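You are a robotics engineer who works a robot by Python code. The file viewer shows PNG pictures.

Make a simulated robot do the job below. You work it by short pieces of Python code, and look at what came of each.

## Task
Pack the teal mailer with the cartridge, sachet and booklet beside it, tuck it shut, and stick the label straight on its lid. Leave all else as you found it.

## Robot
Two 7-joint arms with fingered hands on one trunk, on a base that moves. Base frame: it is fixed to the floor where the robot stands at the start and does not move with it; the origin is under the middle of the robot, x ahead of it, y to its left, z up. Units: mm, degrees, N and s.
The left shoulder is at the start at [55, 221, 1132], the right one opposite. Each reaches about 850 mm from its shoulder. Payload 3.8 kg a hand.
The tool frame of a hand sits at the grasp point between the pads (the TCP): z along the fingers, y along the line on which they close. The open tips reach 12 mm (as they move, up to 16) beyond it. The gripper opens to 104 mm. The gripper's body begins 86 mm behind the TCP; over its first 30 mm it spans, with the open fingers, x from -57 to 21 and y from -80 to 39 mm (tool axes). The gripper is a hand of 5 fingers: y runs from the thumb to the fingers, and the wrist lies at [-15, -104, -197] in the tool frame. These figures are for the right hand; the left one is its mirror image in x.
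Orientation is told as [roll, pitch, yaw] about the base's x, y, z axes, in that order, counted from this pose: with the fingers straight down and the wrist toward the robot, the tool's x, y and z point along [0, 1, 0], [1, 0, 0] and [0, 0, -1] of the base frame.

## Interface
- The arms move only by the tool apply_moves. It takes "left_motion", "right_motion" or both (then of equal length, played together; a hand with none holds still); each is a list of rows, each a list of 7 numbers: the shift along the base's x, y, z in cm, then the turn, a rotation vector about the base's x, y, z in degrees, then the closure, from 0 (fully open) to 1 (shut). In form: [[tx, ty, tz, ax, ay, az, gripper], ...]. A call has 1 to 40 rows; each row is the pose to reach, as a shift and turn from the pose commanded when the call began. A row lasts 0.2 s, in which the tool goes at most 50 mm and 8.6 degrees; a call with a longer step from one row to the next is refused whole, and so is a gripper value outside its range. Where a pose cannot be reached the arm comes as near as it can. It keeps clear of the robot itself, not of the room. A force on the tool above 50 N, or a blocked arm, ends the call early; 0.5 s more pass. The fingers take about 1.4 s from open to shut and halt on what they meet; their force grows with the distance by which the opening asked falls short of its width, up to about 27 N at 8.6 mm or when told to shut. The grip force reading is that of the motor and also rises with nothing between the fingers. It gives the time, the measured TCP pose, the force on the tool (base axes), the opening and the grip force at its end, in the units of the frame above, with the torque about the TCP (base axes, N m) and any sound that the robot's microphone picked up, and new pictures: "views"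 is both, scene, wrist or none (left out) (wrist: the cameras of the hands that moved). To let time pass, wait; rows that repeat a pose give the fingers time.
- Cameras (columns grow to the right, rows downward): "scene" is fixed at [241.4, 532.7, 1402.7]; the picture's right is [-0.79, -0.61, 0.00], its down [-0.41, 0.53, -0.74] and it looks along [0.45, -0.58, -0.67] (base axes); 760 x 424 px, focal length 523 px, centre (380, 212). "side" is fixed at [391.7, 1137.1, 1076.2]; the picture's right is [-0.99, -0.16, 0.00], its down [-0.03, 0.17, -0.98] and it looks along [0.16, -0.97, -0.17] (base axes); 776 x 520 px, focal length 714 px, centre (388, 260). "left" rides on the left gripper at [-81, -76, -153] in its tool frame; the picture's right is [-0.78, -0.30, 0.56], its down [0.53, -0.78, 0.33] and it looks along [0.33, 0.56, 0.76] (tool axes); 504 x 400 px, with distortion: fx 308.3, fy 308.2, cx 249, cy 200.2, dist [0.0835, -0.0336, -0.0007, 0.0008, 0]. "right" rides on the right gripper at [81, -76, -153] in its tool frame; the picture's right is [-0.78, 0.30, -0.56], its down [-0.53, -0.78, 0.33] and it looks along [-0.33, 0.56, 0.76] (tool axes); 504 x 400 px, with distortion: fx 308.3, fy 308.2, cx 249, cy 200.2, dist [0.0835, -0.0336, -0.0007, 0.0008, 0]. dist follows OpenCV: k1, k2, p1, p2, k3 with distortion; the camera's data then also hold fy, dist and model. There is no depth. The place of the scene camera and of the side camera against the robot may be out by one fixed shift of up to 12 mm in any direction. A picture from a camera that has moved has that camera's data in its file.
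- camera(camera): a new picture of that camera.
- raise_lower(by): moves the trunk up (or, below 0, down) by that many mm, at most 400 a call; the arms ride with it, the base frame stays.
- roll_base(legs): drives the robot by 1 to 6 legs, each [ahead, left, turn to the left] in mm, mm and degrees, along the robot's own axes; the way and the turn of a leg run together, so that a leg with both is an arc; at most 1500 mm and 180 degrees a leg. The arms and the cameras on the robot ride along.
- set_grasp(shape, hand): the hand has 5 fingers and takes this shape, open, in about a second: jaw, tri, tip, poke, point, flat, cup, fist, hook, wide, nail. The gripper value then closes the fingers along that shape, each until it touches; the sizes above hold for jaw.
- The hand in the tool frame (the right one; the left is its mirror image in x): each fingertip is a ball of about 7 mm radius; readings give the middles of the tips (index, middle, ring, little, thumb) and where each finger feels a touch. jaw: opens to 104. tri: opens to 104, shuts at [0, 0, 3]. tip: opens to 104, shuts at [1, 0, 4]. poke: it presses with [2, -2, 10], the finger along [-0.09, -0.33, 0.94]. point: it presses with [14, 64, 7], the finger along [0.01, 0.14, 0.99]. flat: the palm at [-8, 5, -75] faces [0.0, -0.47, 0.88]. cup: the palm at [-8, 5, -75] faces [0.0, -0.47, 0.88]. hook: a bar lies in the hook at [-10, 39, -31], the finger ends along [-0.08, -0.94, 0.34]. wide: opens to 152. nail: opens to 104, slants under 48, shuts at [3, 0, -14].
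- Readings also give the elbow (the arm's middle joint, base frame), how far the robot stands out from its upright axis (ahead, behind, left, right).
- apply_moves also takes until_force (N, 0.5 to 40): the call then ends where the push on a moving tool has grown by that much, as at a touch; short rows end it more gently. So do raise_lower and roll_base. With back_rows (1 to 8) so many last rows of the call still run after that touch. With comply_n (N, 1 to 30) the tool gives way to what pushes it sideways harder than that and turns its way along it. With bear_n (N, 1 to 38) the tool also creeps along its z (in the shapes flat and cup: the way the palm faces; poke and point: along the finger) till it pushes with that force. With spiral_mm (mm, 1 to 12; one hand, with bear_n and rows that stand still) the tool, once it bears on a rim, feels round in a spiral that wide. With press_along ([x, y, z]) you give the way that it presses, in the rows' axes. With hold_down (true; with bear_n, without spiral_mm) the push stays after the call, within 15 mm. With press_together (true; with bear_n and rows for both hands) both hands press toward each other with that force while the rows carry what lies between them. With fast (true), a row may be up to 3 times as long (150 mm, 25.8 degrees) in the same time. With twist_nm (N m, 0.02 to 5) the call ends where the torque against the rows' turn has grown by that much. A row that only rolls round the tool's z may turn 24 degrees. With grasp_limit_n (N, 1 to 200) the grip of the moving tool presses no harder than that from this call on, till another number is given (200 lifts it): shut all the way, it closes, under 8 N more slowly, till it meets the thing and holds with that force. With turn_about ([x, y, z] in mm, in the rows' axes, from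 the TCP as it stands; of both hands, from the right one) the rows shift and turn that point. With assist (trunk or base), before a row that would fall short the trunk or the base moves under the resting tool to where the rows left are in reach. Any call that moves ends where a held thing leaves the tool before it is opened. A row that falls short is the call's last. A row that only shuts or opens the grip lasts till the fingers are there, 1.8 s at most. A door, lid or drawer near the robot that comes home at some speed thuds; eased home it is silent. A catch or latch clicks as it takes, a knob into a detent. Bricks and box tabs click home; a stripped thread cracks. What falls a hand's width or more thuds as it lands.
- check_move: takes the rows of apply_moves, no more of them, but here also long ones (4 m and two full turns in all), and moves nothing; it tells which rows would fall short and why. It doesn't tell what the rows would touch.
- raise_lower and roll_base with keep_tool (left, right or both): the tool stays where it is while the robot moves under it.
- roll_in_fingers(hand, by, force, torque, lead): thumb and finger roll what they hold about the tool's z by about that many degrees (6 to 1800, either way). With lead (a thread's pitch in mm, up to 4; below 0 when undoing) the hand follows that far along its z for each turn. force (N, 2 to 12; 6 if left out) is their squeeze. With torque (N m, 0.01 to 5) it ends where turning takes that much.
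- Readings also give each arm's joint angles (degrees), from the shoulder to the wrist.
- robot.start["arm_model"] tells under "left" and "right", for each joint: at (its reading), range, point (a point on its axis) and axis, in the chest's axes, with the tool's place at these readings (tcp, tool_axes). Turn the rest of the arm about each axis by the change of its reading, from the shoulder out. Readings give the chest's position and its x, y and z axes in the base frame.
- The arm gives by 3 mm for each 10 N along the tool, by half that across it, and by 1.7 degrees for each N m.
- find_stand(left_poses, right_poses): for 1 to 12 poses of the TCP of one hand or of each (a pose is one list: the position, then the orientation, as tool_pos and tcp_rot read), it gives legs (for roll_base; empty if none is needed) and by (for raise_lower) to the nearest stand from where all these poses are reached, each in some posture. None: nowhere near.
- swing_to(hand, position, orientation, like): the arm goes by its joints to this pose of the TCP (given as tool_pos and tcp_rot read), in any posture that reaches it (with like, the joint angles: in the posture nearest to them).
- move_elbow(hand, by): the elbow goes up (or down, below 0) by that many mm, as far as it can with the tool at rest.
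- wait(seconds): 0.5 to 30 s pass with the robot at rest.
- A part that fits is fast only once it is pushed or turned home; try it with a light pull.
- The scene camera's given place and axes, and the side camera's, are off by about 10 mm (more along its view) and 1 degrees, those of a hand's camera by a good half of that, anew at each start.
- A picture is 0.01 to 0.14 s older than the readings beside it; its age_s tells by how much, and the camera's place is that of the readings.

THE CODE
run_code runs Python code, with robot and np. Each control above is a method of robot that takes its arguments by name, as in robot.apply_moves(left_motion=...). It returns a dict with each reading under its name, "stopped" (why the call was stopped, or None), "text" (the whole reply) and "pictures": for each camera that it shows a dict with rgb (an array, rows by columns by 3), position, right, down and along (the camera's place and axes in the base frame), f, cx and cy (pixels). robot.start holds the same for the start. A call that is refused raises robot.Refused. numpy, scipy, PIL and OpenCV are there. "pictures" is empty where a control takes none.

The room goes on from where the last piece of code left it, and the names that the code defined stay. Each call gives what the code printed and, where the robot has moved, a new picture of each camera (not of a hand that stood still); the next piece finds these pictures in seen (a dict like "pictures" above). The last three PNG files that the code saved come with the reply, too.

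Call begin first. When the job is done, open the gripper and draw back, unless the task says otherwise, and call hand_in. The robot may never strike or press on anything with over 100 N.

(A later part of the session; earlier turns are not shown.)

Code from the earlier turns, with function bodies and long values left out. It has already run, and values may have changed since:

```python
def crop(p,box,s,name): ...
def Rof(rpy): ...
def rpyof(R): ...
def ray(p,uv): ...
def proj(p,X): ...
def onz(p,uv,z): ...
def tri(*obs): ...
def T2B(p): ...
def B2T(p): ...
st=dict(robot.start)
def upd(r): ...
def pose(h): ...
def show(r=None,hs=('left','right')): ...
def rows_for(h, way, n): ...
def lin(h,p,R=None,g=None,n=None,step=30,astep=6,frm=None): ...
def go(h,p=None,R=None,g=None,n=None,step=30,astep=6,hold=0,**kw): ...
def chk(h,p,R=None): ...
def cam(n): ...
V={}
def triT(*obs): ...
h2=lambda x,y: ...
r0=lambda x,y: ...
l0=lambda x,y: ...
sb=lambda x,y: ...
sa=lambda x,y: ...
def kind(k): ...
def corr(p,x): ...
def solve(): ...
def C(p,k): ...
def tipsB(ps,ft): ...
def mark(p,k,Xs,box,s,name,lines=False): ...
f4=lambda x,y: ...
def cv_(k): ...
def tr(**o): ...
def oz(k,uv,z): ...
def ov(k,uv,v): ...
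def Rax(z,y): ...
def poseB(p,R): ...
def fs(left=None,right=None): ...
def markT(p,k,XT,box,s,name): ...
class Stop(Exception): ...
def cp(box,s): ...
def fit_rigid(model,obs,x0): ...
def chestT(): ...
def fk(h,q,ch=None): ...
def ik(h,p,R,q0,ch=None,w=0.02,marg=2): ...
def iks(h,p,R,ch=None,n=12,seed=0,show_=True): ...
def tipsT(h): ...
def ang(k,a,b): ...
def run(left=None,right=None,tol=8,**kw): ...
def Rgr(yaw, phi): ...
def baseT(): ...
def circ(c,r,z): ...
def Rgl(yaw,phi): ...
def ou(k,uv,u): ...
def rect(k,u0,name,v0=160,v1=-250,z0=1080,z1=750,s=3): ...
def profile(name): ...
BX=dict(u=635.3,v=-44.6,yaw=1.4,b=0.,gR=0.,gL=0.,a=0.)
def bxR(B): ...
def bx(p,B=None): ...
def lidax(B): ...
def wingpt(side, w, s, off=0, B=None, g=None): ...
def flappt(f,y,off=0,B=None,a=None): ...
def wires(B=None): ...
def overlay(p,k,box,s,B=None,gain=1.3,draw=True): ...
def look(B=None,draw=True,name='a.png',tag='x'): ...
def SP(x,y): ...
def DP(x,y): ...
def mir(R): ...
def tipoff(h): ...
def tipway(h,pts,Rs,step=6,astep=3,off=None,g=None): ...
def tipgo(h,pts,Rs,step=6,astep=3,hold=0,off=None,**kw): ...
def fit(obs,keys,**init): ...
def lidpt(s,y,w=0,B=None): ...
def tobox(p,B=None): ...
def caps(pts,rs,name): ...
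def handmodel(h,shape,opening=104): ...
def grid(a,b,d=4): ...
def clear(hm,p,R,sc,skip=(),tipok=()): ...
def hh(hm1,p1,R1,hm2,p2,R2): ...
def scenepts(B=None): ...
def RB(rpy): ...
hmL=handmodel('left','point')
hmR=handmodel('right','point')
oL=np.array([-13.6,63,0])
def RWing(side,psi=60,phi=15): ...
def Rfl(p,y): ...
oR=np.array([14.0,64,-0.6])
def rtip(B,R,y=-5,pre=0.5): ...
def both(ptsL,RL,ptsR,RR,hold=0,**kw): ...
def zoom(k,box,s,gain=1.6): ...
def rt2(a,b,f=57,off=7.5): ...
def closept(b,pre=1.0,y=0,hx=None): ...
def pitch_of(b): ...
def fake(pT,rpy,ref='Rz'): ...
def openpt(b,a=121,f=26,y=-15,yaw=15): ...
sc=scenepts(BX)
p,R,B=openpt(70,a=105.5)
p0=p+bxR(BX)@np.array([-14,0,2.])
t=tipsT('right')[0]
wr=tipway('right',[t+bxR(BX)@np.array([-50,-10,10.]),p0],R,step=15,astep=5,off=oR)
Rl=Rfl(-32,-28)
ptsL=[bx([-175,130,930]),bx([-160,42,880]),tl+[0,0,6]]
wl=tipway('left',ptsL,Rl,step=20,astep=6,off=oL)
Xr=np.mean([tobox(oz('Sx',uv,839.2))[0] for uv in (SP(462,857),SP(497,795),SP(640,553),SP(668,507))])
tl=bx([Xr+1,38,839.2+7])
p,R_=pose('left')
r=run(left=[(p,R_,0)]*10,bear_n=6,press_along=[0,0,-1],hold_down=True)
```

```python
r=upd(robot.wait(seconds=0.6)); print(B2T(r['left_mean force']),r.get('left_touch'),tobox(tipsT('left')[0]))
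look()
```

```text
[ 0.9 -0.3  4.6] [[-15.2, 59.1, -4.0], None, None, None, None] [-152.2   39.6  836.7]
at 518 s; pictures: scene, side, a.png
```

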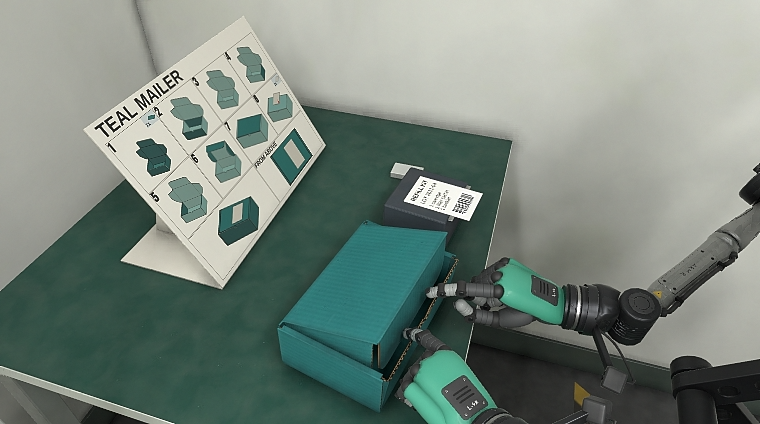

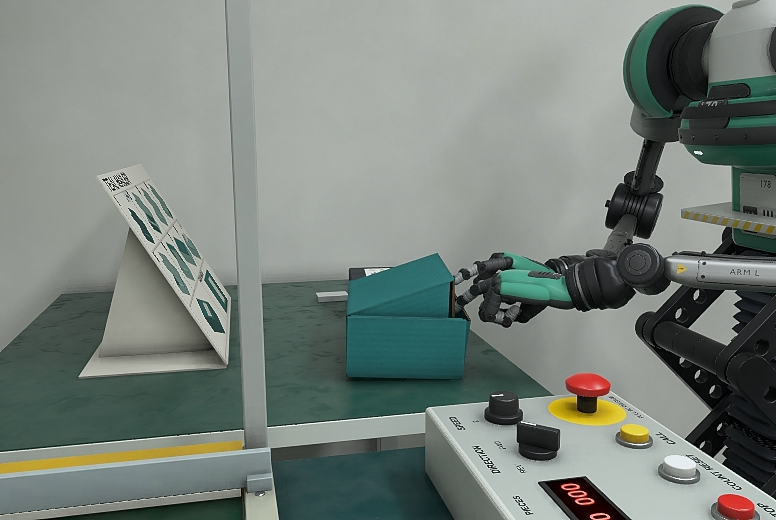

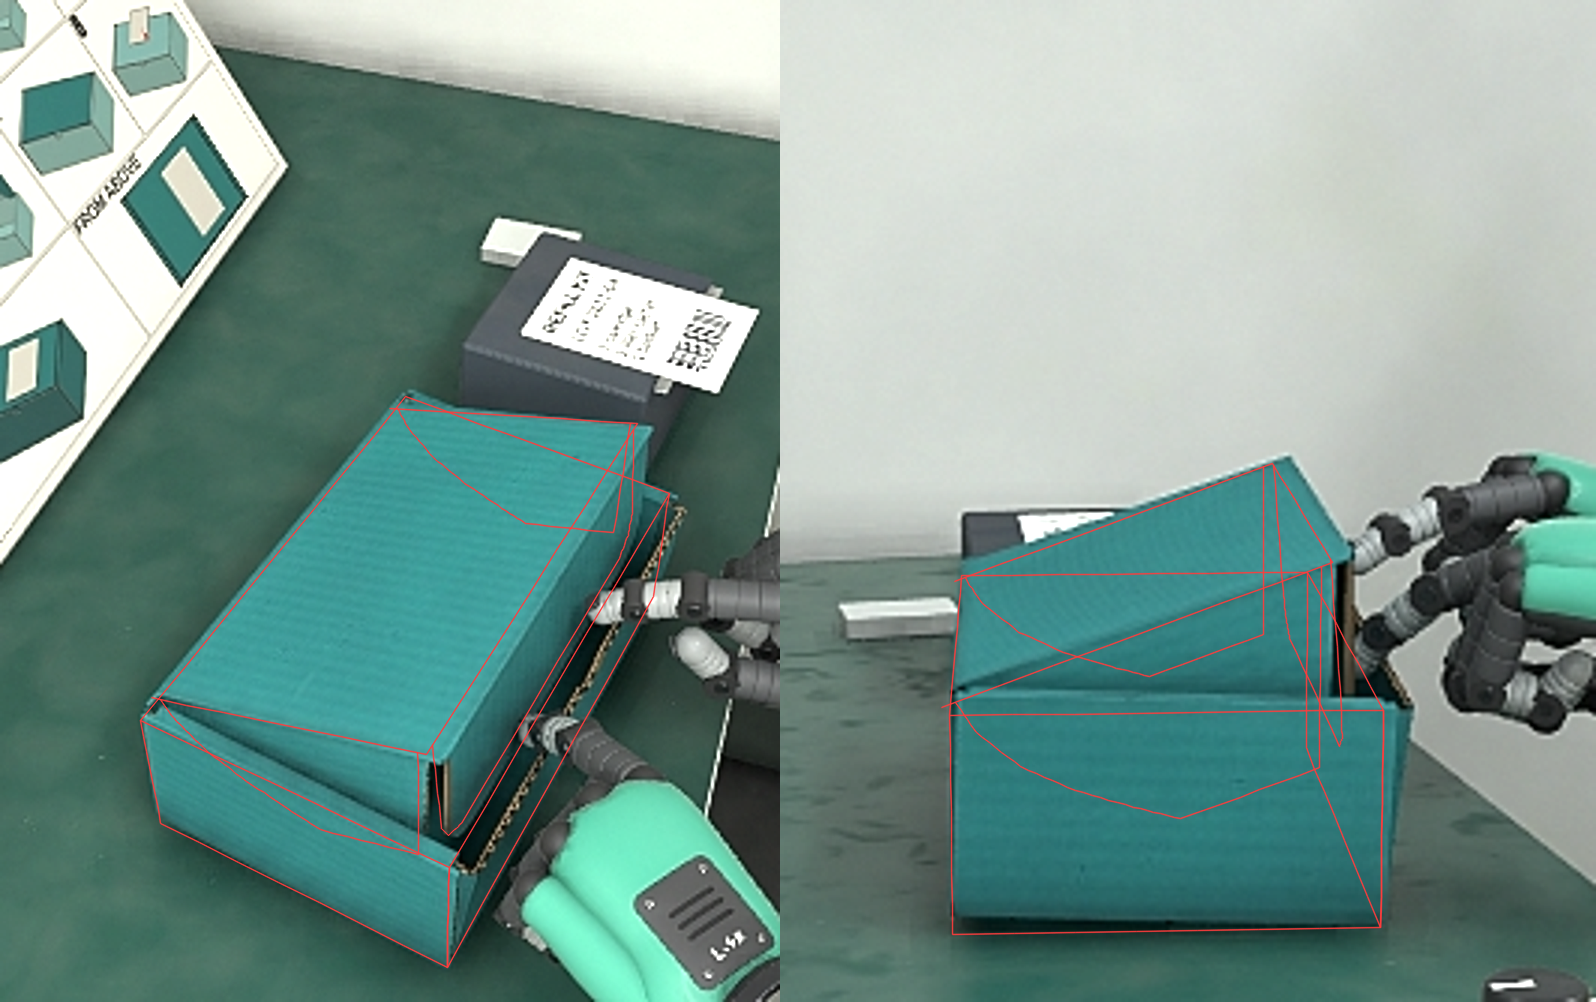

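```python
t=tipsT('left')[0]
r=tipgo('left',[t+bxR(BX)@np.array([7.0,0,4.5])],Rl,step=2,off=oL,hold=4)
print(tobox(tipsT('left')[0]))
look()
```

```text
left pos [467.6  59.8 806. ] rpy [  0.1 -31.7 -37.6] F [-0.  -0.4  0.9] open 96.0 gf 0.1 q [12, 41, -41, 113, 12, -21, 24]
left_touch [[-14.3, 57.6, -1.6], None, None, None, None]
  tip [499.9  17.9 837.5] meanF [0.3, -0.69, 1.55] [514.0, 354.0, 477.0, 427.0]
[-147.8   40.8  837.5]
at 519 s; pictures: scene, left, side, a.png
```

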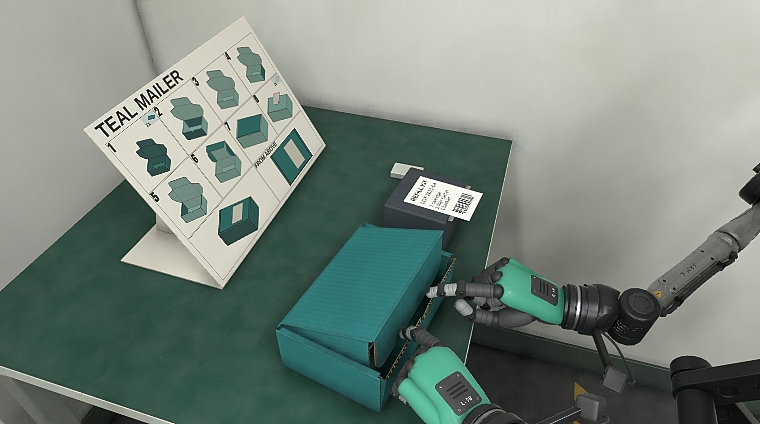

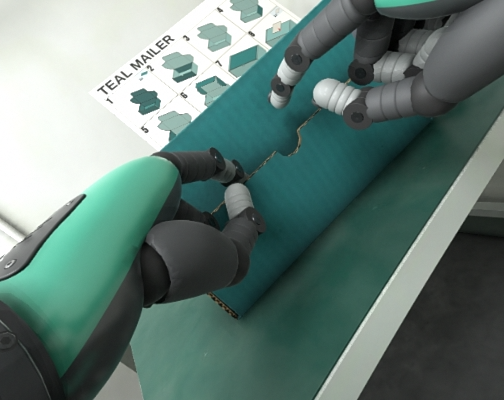

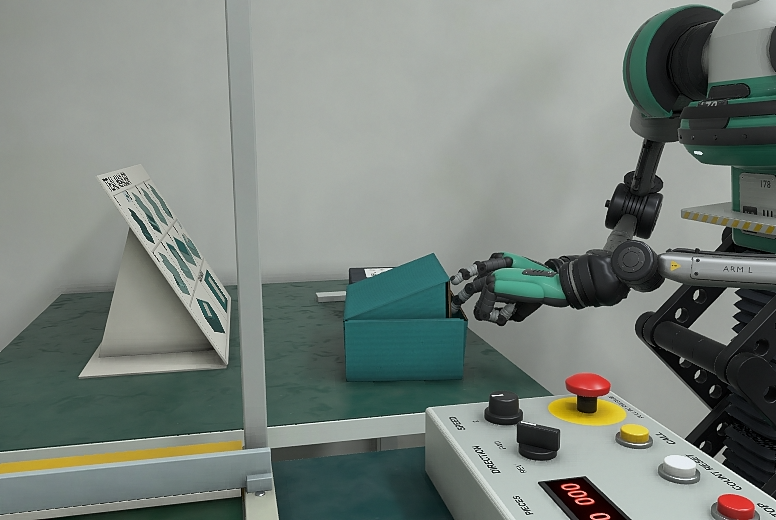

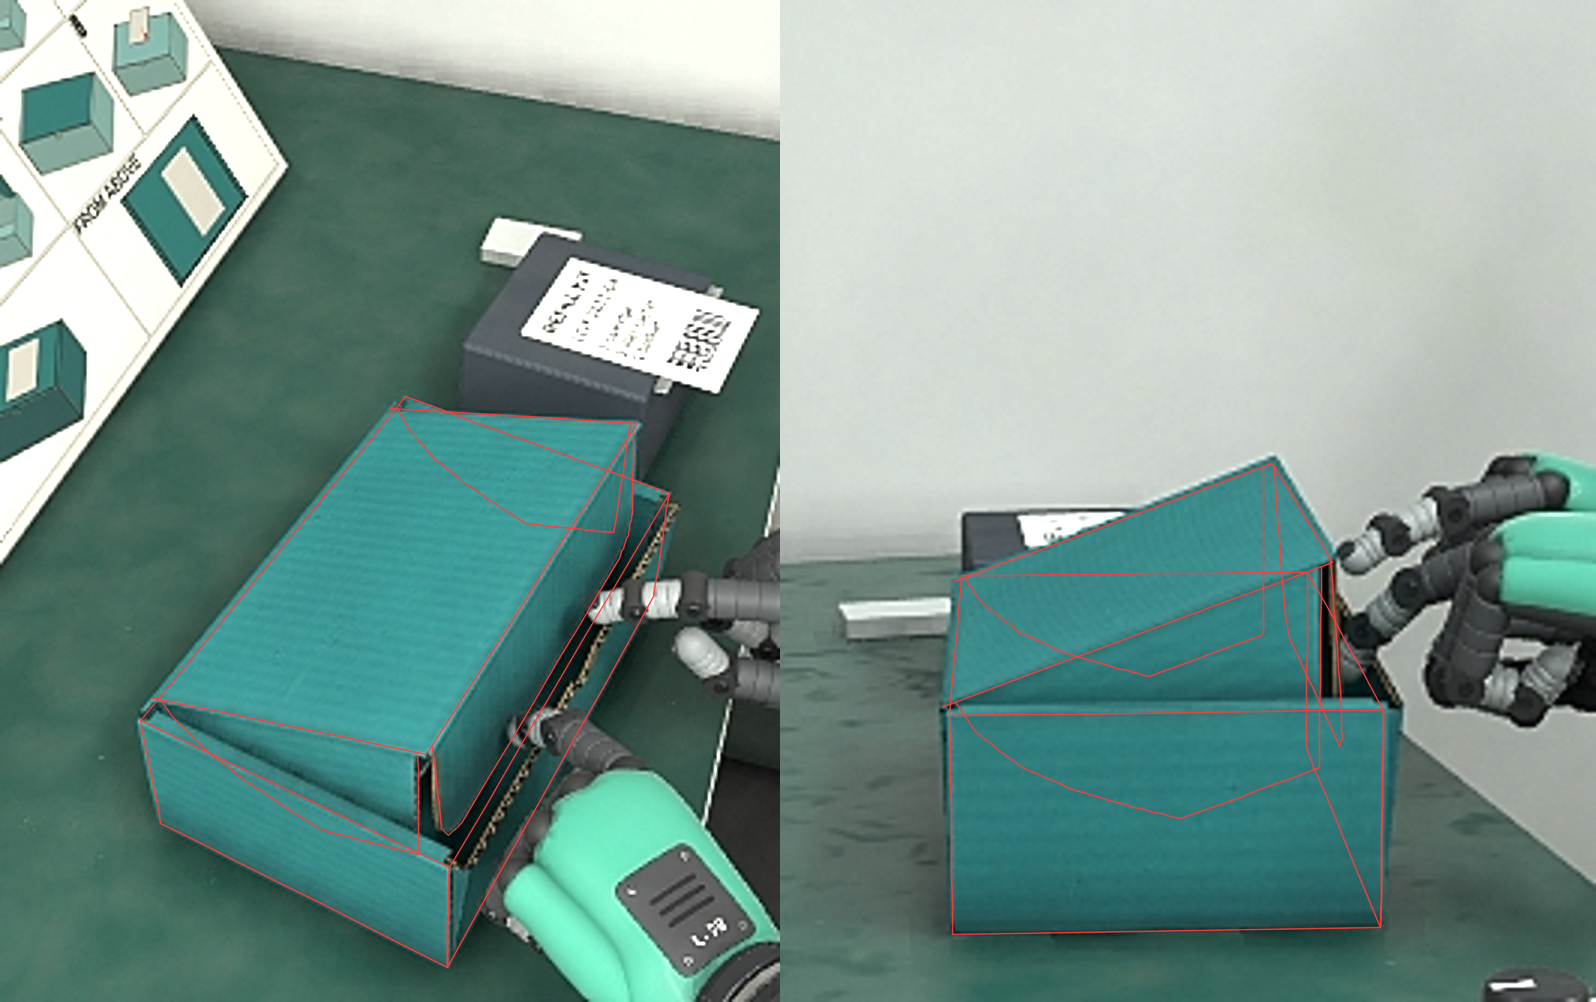

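```python
seq=[(70,106),(69,113),(64,118),(58,120),(52,121),(46,121),(40,121)]
PR=[openpt(b,a=a,f=26) for b,a in seq]
pl_,Rl_=pose('left'); print(min(hh(hmL,pl_,Rl_,hmR,p-R@oR,R) for p,R,B in PR))
r=tipgo('right',[p for p,R,B in PR[:4]],[R for p,R,B in PR[:4]],step=4,off=oR,hold=3)
print(B2T(r['left_wrist_force']))
if np.linalg.norm(r['right_mean force'])<7:
    r=tipgo('right',[p for p,R,B in PR[4:]],[R for p,R,B in PR[4:]],step=4,off=oR,hold=3)
look(PR[-1][2])
```

```text
(35.0, 'cam', 'cam')
right pos [469.7 -57.5 839.1] rpy [  0.1 -50.5   5.9] F [-1.7  0.2  0.3] open 0.3 gf 0.0 q [2, 31, -46, 114, -70, -44, 90]
left_touch [[-16.0, 56.8, -3.9], None, None, None, None]
right_touch [[10.4, 68.5, 4.4], None, None, None, None]
  tip [508.3 -39.6 888.2] meanF [-1.15, -0.15, 0.19] [520.0, 354.0, 477.0, 426.0]
[0.9 0.3 1.4]
right pos [490.6 -62.9 882.5] rpy [ -0.3 -48.    6. ] F [-1.6 -0.4  1.1] open 0.3 gf 0.0 q [6, 32, -43, 120, -54, -46, 76]
left_touch [[-15.7, 57.3, -3.9], None, None, None, None]
right_touch [[9.3, 69.8, 5.1], None, None, None, None]
  tip [531.3 -44.7 929.8] meanF [-1.24, -0.24, 0.36] [544.0, 354.0, 476.0, 428.0]
at 526 s; pictures: scene, right, left, side, a.png
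```

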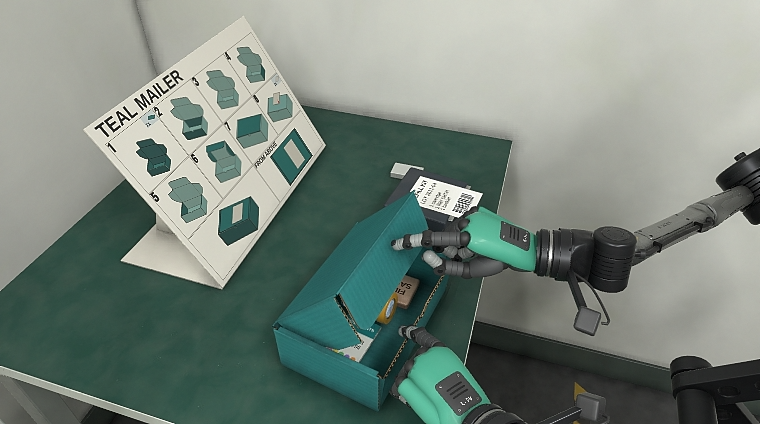

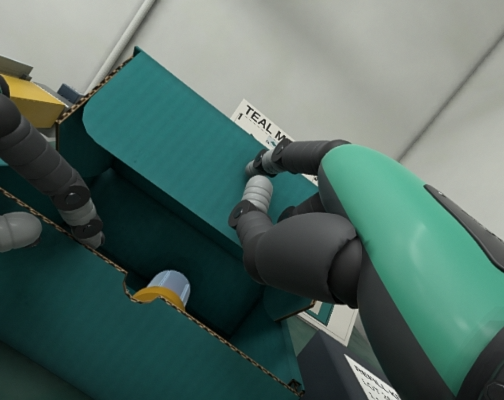

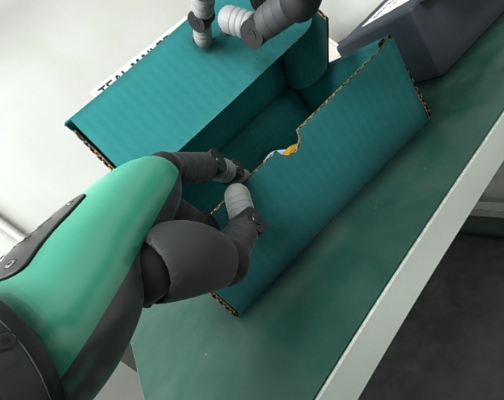

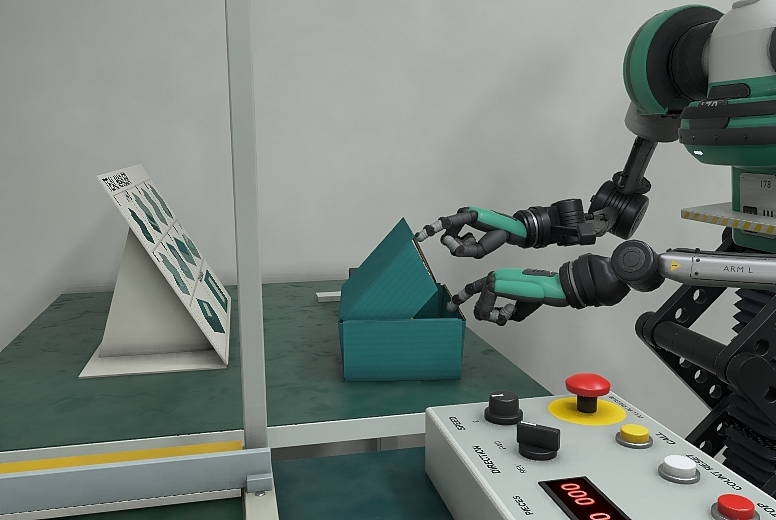

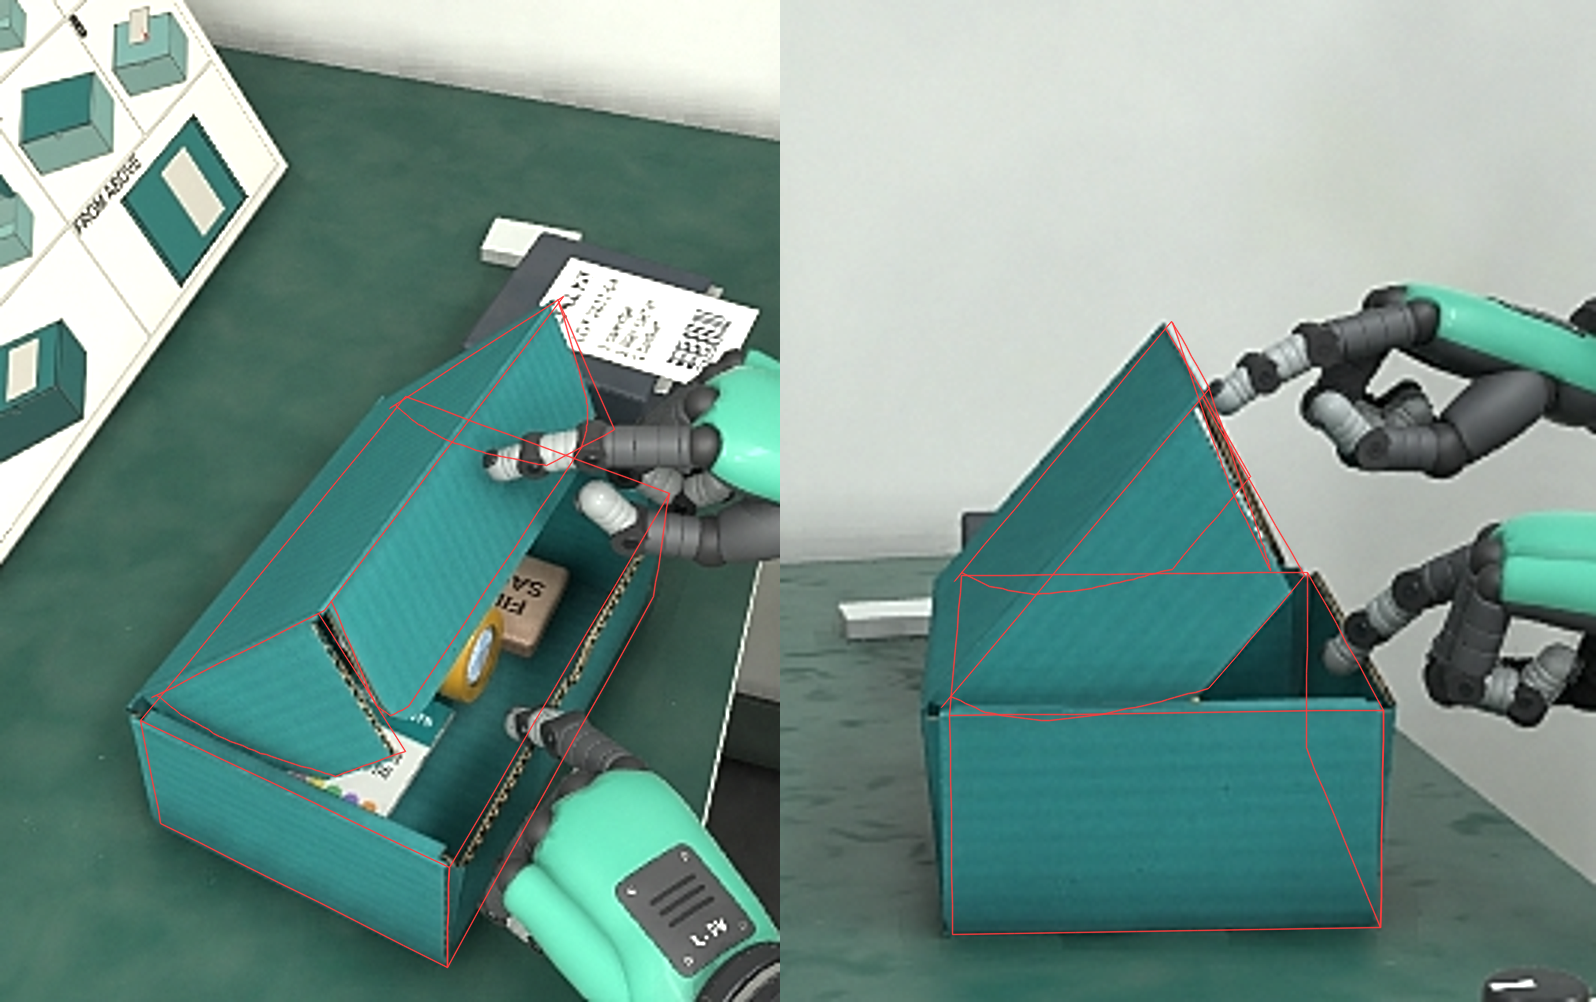

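```python
BX['u']+=2.5; BX['hx']=7
seq=[(33,120),(25,119),(16,118),(8,118),(0,118)]
PR=[openpt(b,a=a,f=24) for b,a in seq]
r=tipgo('right',[p for p,R,B in PR],[R for p,R,B in PR],step=6,off=oR,hold=3)
print(B2T(r['left_wrist_force']))
look(PR[-1][2],name='a.png')
```

```text
right pos [566.6 -76.1 947.7] rpy [ -0.1 -27.9   5.7] F [-0.9  1.2  2.4] open 95.9 gf 0.1 q [32, 29, -39, 116, -2, -66, 45]
left_touch [[-15.8, 57.3, -3.7], None, None, None, None]
right_touch [[13.3, 63.6, 5.0], None, None, None, None]
  tip [621.  -56.7 977.6] meanF [-0.8, 0.63, 1.23] [634.0, 354.0, 477.0, 421.0]
[ 1.8 -1.5  1. ]
at 531 s; pictures: scene, right, left, side, a.png
```

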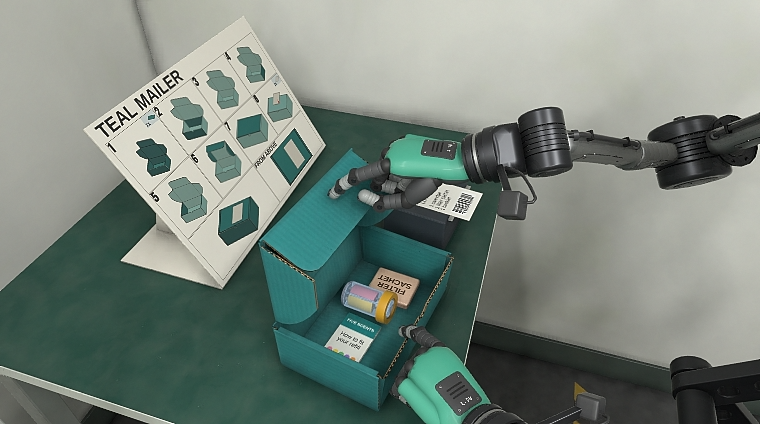

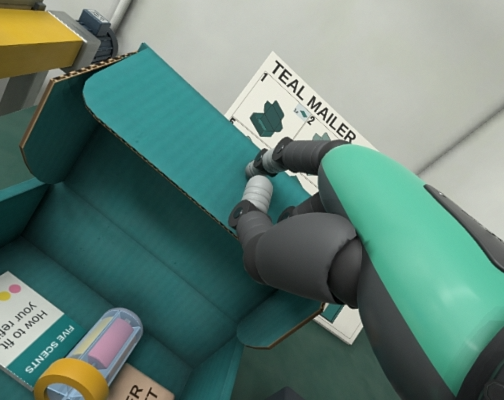

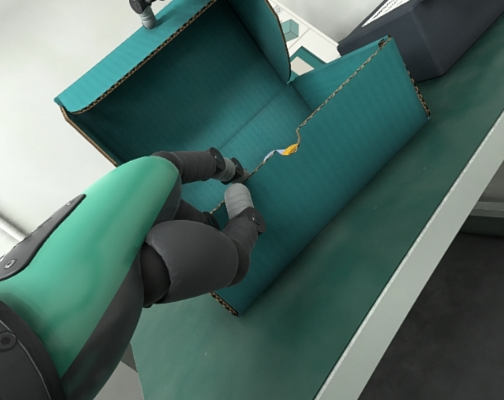

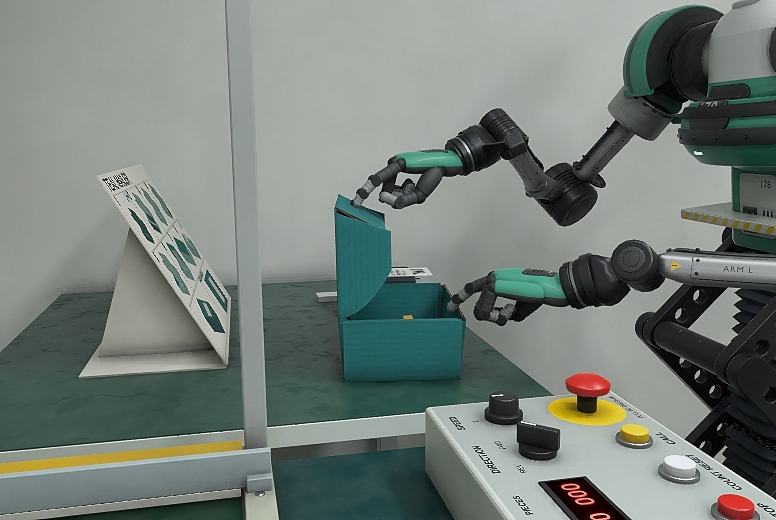

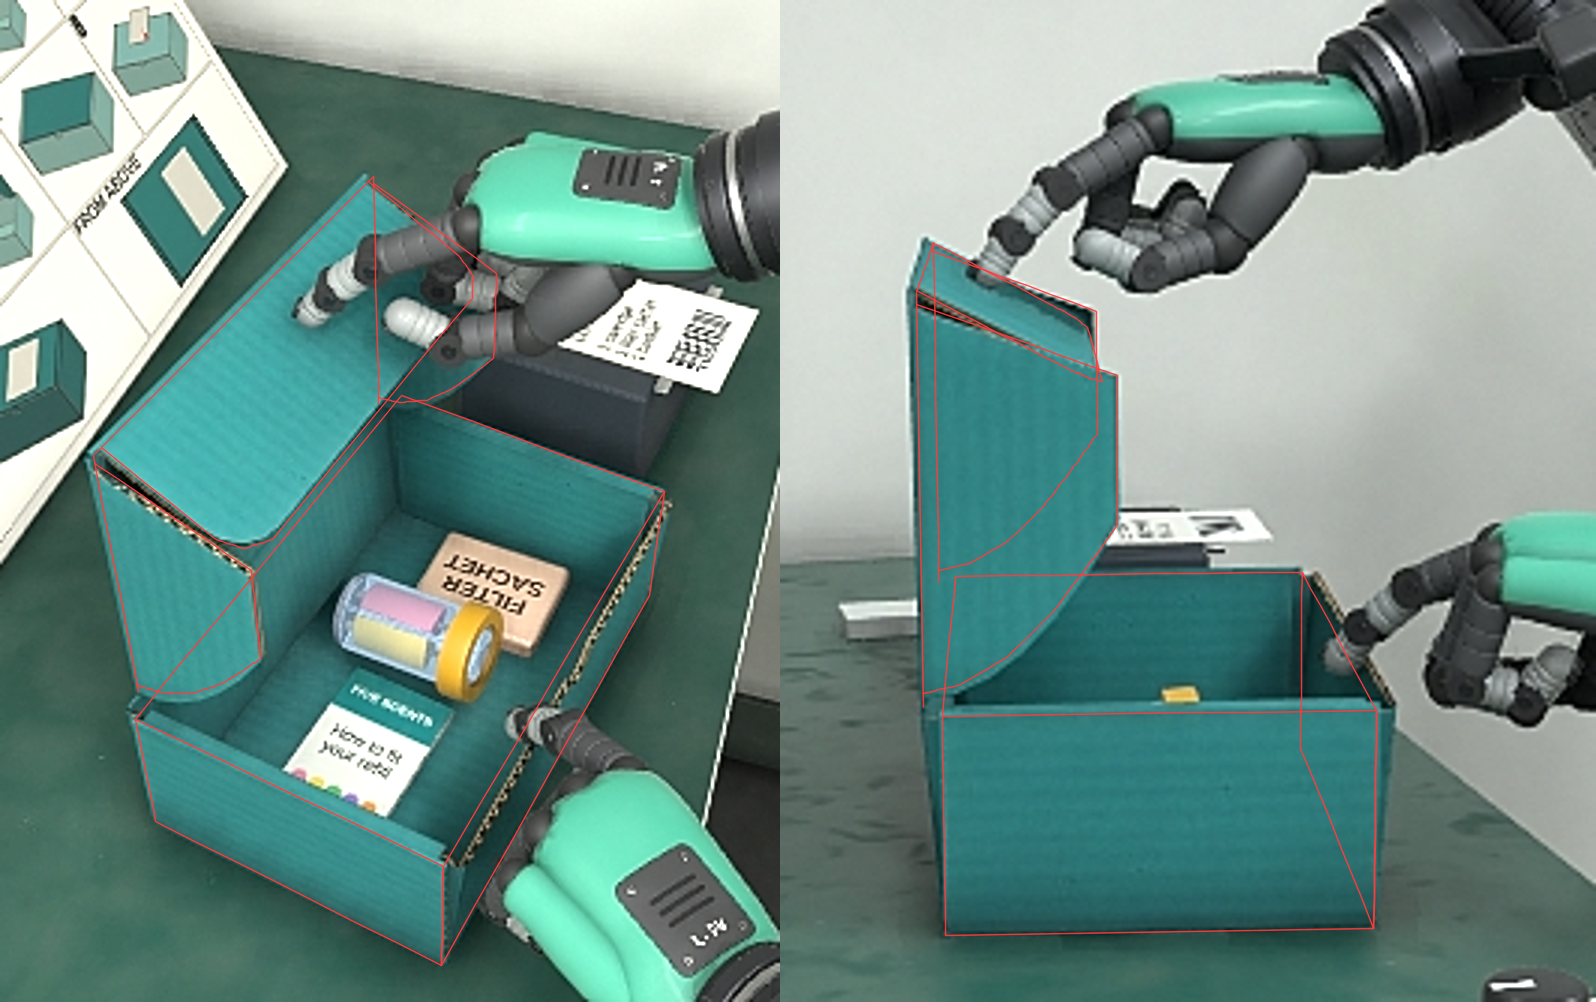

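```python
seq=[(-7,117),(-14,116),(-21,116),(-28,116)]
PR=[openpt(b,a=a,f=24) for b,a in seq]
print(min(clear(hmR,p-R@oR,R,scenepts(B),tipok=[('flap',['t0']),('lid',['t0'])]) for p,R,B in PR))
r=tipgo('right',[p for p,R,B in PR],[R for p,R,B in PR],step=6,off=oR,hold=3)
look(PR[-1][2],name='b.png')
seq=[(-22,112),(-15,108),(-8,104),(-3,98)]
PR=[openpt(b,a=a,f=24) for b,a in seq]
r=tipgo('right',[p for p,R,B in PR]+[PR[-1][0]+[-15,0,30]],[R for p,R,B in PR]+[PR[-1][1]],step=6,off=oR,hold=3)
look(dict(BX,b=-10))
```

```text
(10.9, 'flap', 'f1')
right pos [631.4 -89.5 956.7] rpy [  0.1 -16.1   5.5] F [ 0.2 -0.8  1.6] open 95.9 gf 0.0 q [48, 23, -38, 97, 15, -71, 35]
left_touch [[-15.3, 56.0, -3.8], None, None, None, None]
right_touch [[14.2, 60.8, 5.5], None, None, None, None]
  tip [690.8 -69.8 974.5] meanF [-0.11, 0.33, 1.28] [701.0, 354.0, 476.0, 397.0]
right pos [558.5 -79.4 991.8] rpy [ -0.1 -26.4   5.5] F [-0.6  0.4  0.3] open 95.9 gf 0.1 q [37, 30, -38, 120, 4, -74, 43]
left_touch [[-16.4, 56.7, -4.5], None, None, None, None]
  tip [ 613.   -60.1 1019. ] meanF [-0.18, -0.04, -0.12] [626.0, 354.0, 476.0, 422.0]
at 539 s; pictures: scene, right, left, side, b.png, a.png
```

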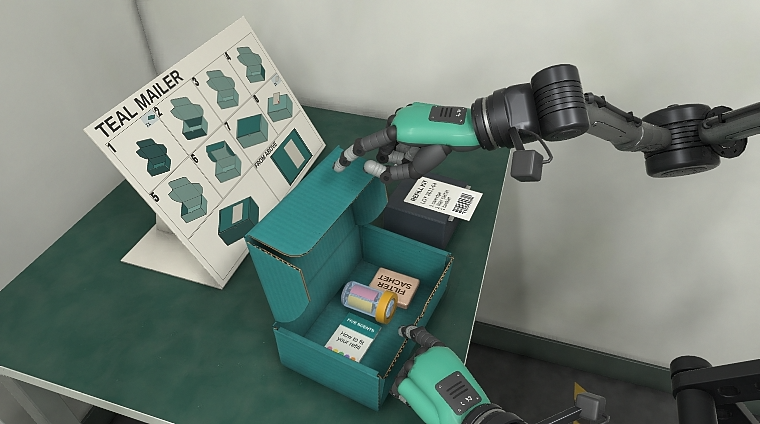

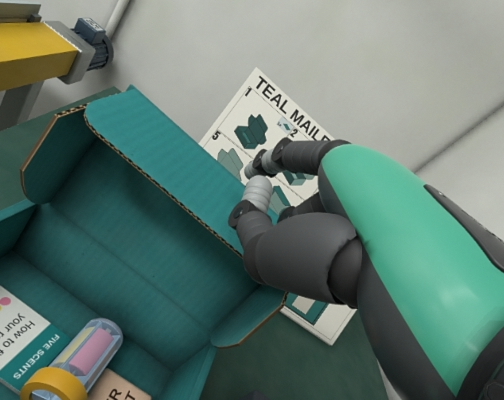

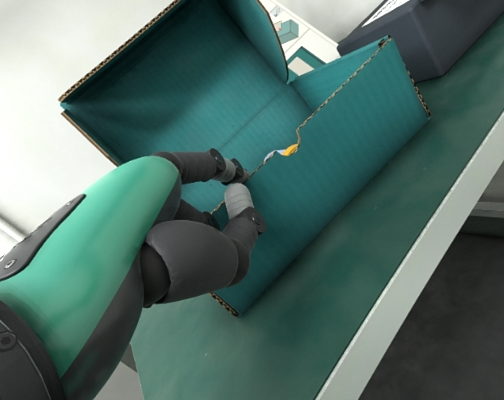

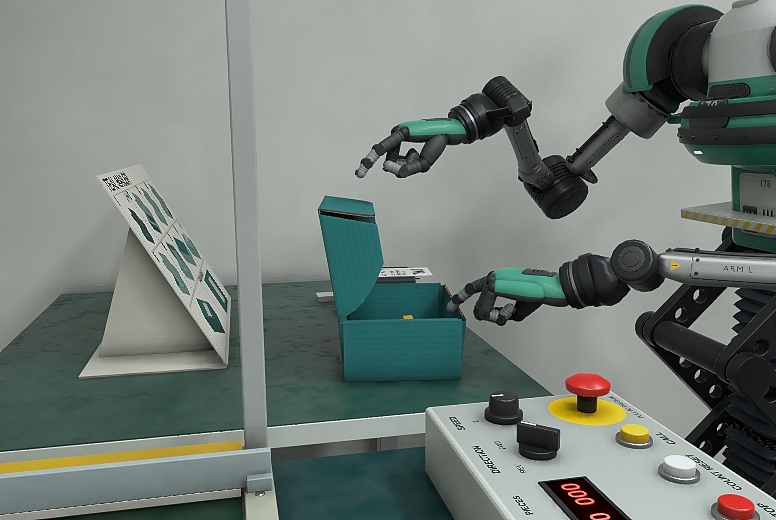

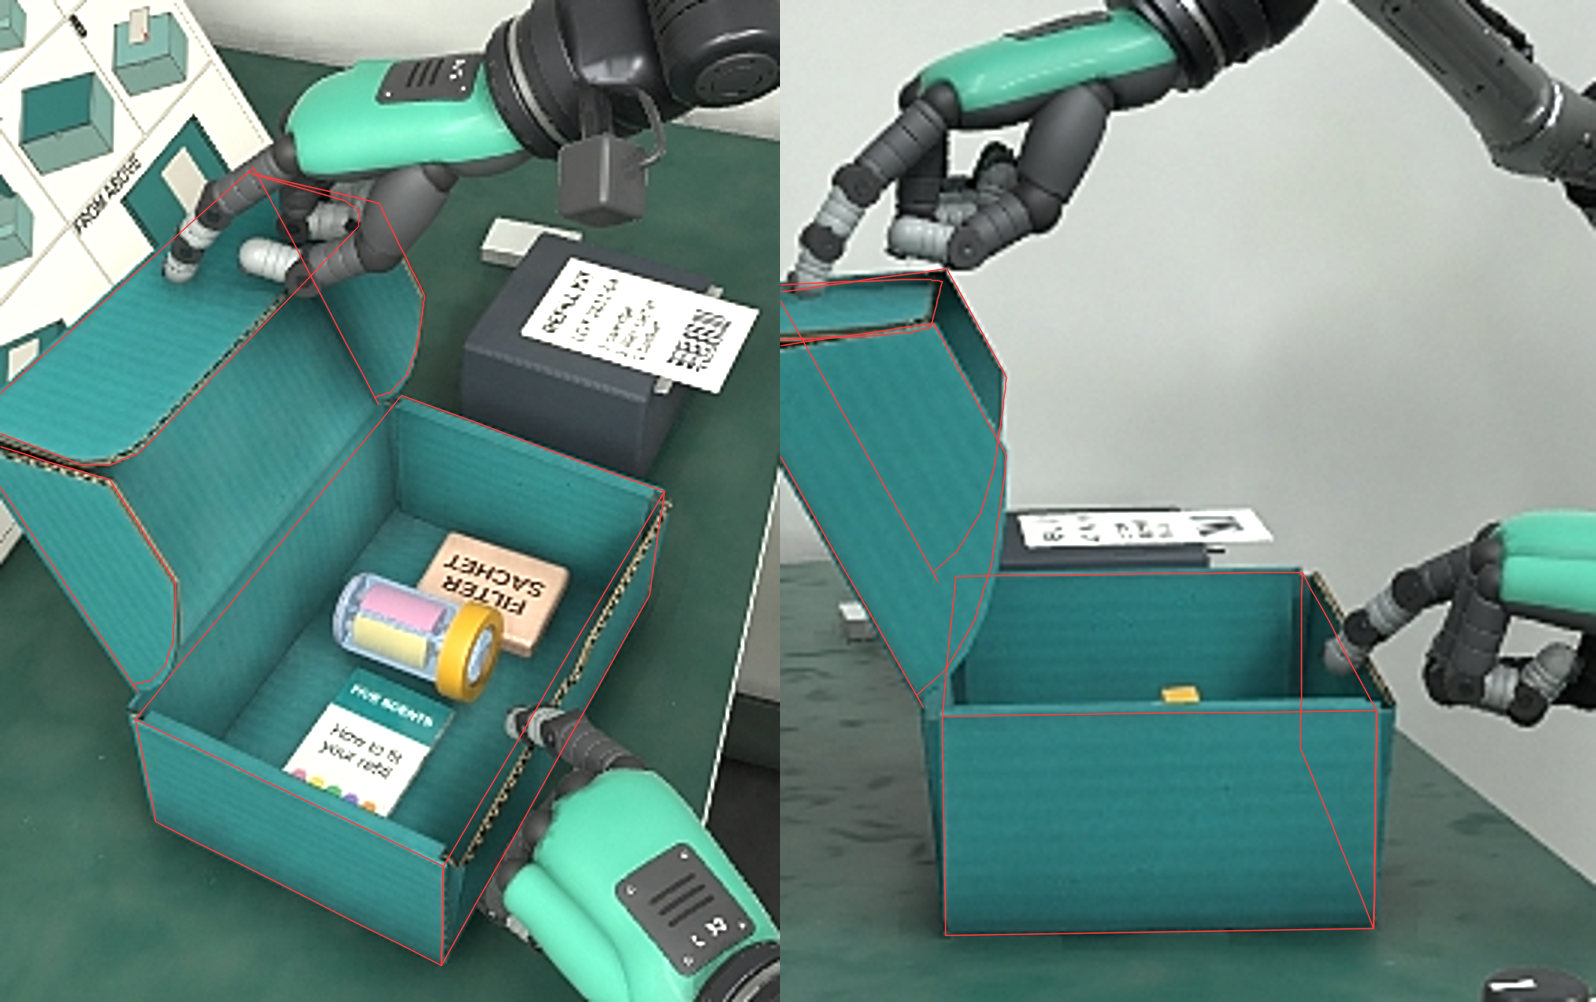

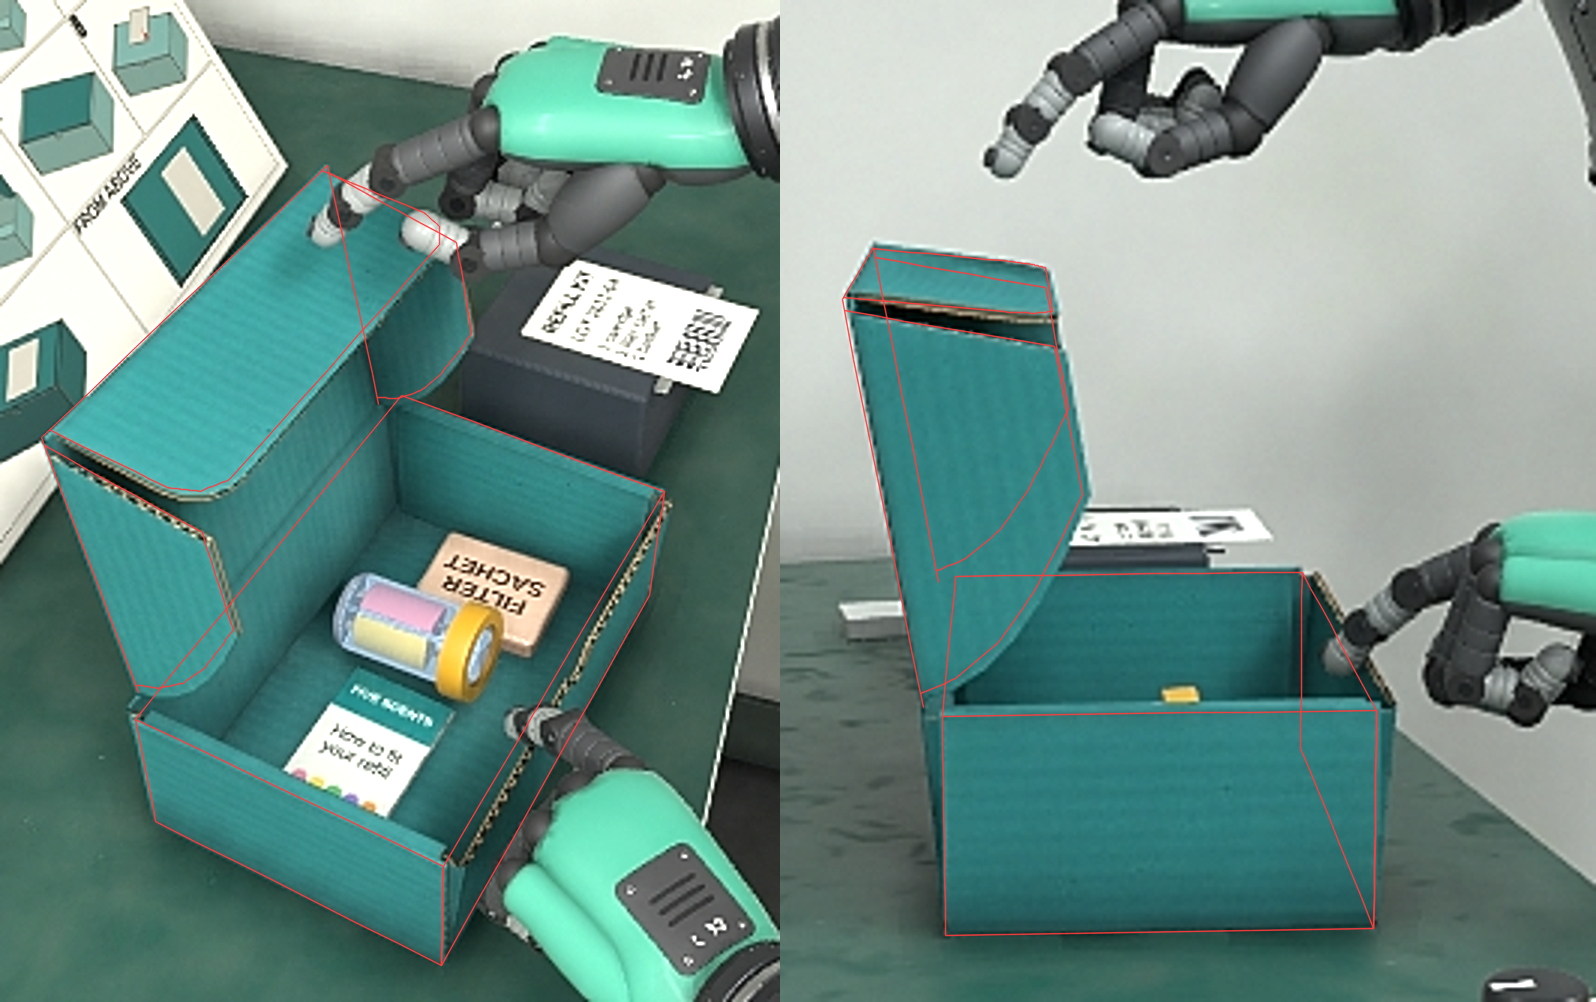

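```python
BX.update(b=-9.3,a=106.5)
t=tipsT('left')[0]
tipgo('left',[t+bxR(BX)@np.array([2,0,6.]),t+[0,0,25],bx([-175,110,930])],Rl,step=12,off=oL)
tipgo('right',[np.array([570,-200,1060.]),np.array([570,-290,1060.])],Rof([0,-45,0]),step=25,astep=5,off=oR)
hmLp=handmodel('left','poke'); oLp=np.array([-2,6,4.]); sc=scenepts(BX)
for pl in (0,-10,-20):
    for yl in (0,-20,-40):
        for ro in (0,10,-10):
            R=RB([ro,pl,yl]); o=[clear(hmLp,bx([-92,Y,783])-R@oLp,R,sc) for Y in (-82,-70)]
            print(pl,yl,ro,o)
```

```text
left pos [452.9 132.7 897.3] rpy [  0.  -31.7 -37.5] F [-0.1  0.   0.4] open 0.0 gf 0.0 q [9, 64, -31, 129, 25, -21, 30]
  tip [486.2  89.5 930. ] meanF  [626.0, 354.0, 554.0, 422.0]
right pos [ 524.6 -302.9 1014.5] rpy [ -0.  -44.8   0.4] F [-0.5 -0.4 -0.5] open 95.9 gf 0.1 q [-14, 64, 9, 131, -3, -35, 66]
  tip [ 569.2 -288.6 1058. ] meanF  [582.0, 354.0, 554.0, 564.0]
0 0 0 [(0.2, 'walls', 'th'), (0.2, 'walls', 'th')]
0 0 10 [(-3.2, 'walls', 'th'), (0.0, 'walls', 'th')]
0 0 -10 [(0.1, 'walls', 'th'), (-2.3, 'cart', 'f3')]
0 -20 0 [(0.7, 'walls', 'th'), (0.7, 'walls', 'th')]
0 -20 10 [(-7.4, 'walls', 'f0'), (-2.8, 'walls', 'th')]
0 -20 -10 [(4.1, 'walls', 'th'), (0.5, 'cart', 'f3')]
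0 -40 0 [(-4.3, 'walls', 'f0'), (6.3, 'walls', 'th')]
0 -40 10 [(-9.6, 'walls', 'f0'), (-0.6, 'walls', 'f0')]
0 -40 -10 [(2.8, 'walls', 'f0'), (4.9, 'cart', 'f3')]
-10 0 0 [(-8.7, 'walls', 'th'), (-8.7, 'walls', 'th')]
-10 0 10 [(-9.0, 'walls', 'th'), (-9.0, 'walls', 'th')]
-10 0 -10 [(-9.0, 'walls', 'th'), (-9.0, 'walls', 'th')]
-10 -20 0 [(-7.9, 'walls', 'th'), (-7.9, 'walls', 'th')]
-10 -20 10 [(-10.9, 'walls', 'th'), (-10.9, 'walls', 'th')]
-10 -20 -10 [(-4.5, 'walls', 'th'), (-4.5, 'walls', 'th')]
-10 -40 0 [(-0.8, 'walls', 'th'), (-0.8, 'walls', 'th')]
-10 -40 10 [(-7.8, 'walls', 'th'), (-7.8, 'walls', 'th')]
-10 -40 -10 [(5.6, 'walls', 'th'), (1.4, 'cart', 'f3')]
-20 0 0 [(-10.1, 'walls', 'th'), (-10.1, 'walls', 'th')]
-20 0 10 [(-10.8, 'walls', 'th'), (-10.8, 'walls', 'th')]
-20 0 -10 [(-10.3, 'walls', 'th'), (-10.3, 'walls', 'th')]
-20 -20 0 [(-11.4, 'walls', 'th'), (-11.4, 'walls', 'th')]
-20 -20 10 [(-12.8, 'walls', 'th'), (-12.8, 'walls', 'th')]
-20 -20 -10 [(-12.3, 'walls', 'th'), (-12.3, 'walls', 'th')]
-20 -40 0 [(-8.3, 'walls', 'th'), (-8.3, 'walls', 'th')]
-20 -40 10 [(-12.2, 'walls', 'th'), (-12.2, 'walls', 'th')]
-20 -40 -10 [(-0.3, 'walls', 'th'), (-2.9, 'cart', 'f3')]
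at 544 s; pictures: scene, right, left, side
```

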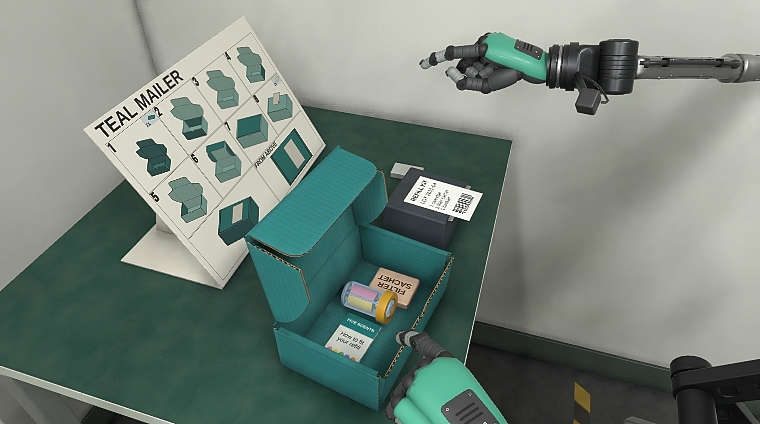

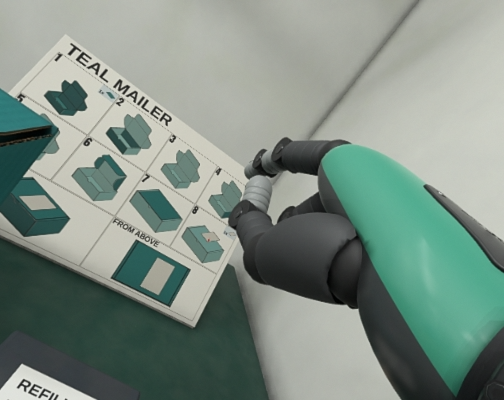

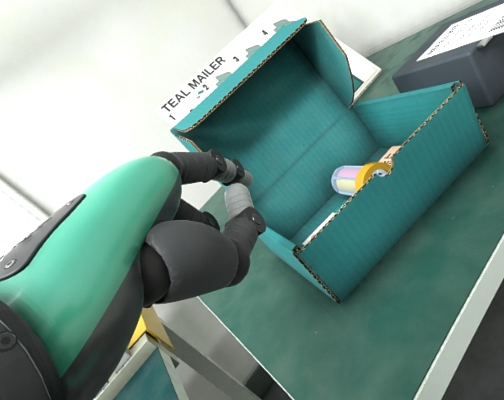

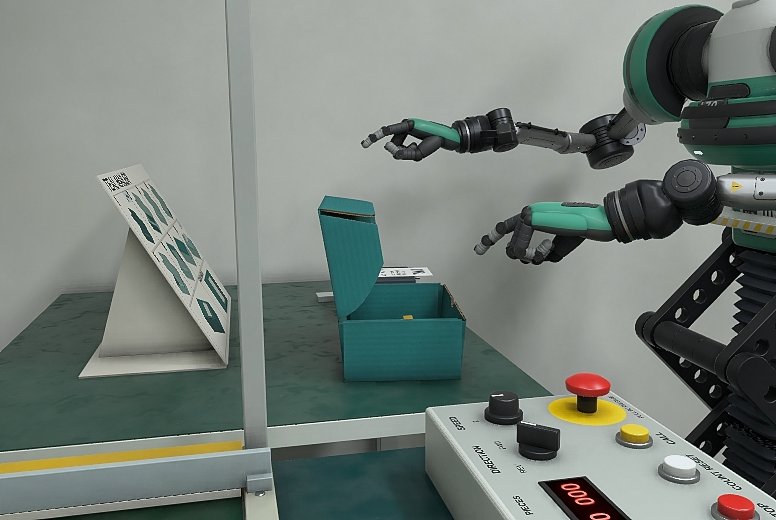

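```python
res=[]
for X in (-80,-88):
  for pl in (0,5,10,15):
    for yl in (0,-10,-20,-30):
        for ro in (0,-5,5):
            R=RB([ro,pl,yl]); o=[clear(hmLp,bx([X,Y,783])-R@oLp,R,sc) for Y in (-80,-69)]
            res.append((min(o)[0],X,pl,yl,ro,o))
for x in sorted(res,reverse=True)[:8]: print(x)
R=RB([0,8,-10]); iks('left',bx([-85,-80,783])-R@oLp,R,n=6); print(st['left_joint angles'])
```

```text
(8.6, -80, 0, 0, 0, [(8.6, 'walls', 'th'), (8.7, 'cart', 'f3')])
(7.7, -80, 5, 0, 0, [(8.7, 'walls', 'th'), (7.7, 'cart', 'f2')])
(7.7, -88, 5, 0, 0, [(8.7, 'walls', 'th'), (7.7, 'cart', 'f2')])
(7.0, -80, 0, -20, -5, [(7.6, 'walls', 'f0'), (7.0, 'cart', 'f3')])
(6.5, -80, 0, -10, 0, [(6.5, 'walls', 'f0'), (9.6, 'cart', 'f3')])
(6.1, -80, 10, 0, 0, [(8.9, 'walls', 'th'), (6.1, 'cart', 'f2')])
(6.1, -88, 10, 0, 0, [(8.9, 'walls', 'th'), (6.1, 'cart', 'f2')])
(6.0, -80, 5, -20, -5, [(6.0, 'walls', 'f0'), (6.6, 'cart', 'f3')])
  q [38, -21, -27, 62, -9, -72, 15] elbow [202. 115. 972.] wrist [474. -68. 998.]
  q [58, -2, -67, 62, 28, -68, 41] elbow [ 275.  194. 1017.] wrist [474. -68. 998.]
  q [53, -5, -58, 62, 20, -70, 36] elbow [ 260.  182. 1000.] wrist [474. -68. 998.]
  q [77, 0, -97, 62, -128, 57, -124] elbow [ 313.  205. 1088.] wrist [474. -69. 998.]
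  q [42, -15, -37, 62, 0, -72, 21] elbow [219. 138. 974.] wrist [474. -68. 998.]
[8.8, 63.5, -31.1, 128.7, 24.6, -21.2, 30.0]
at 544 s; pictures: none, as the robot has not moved
```

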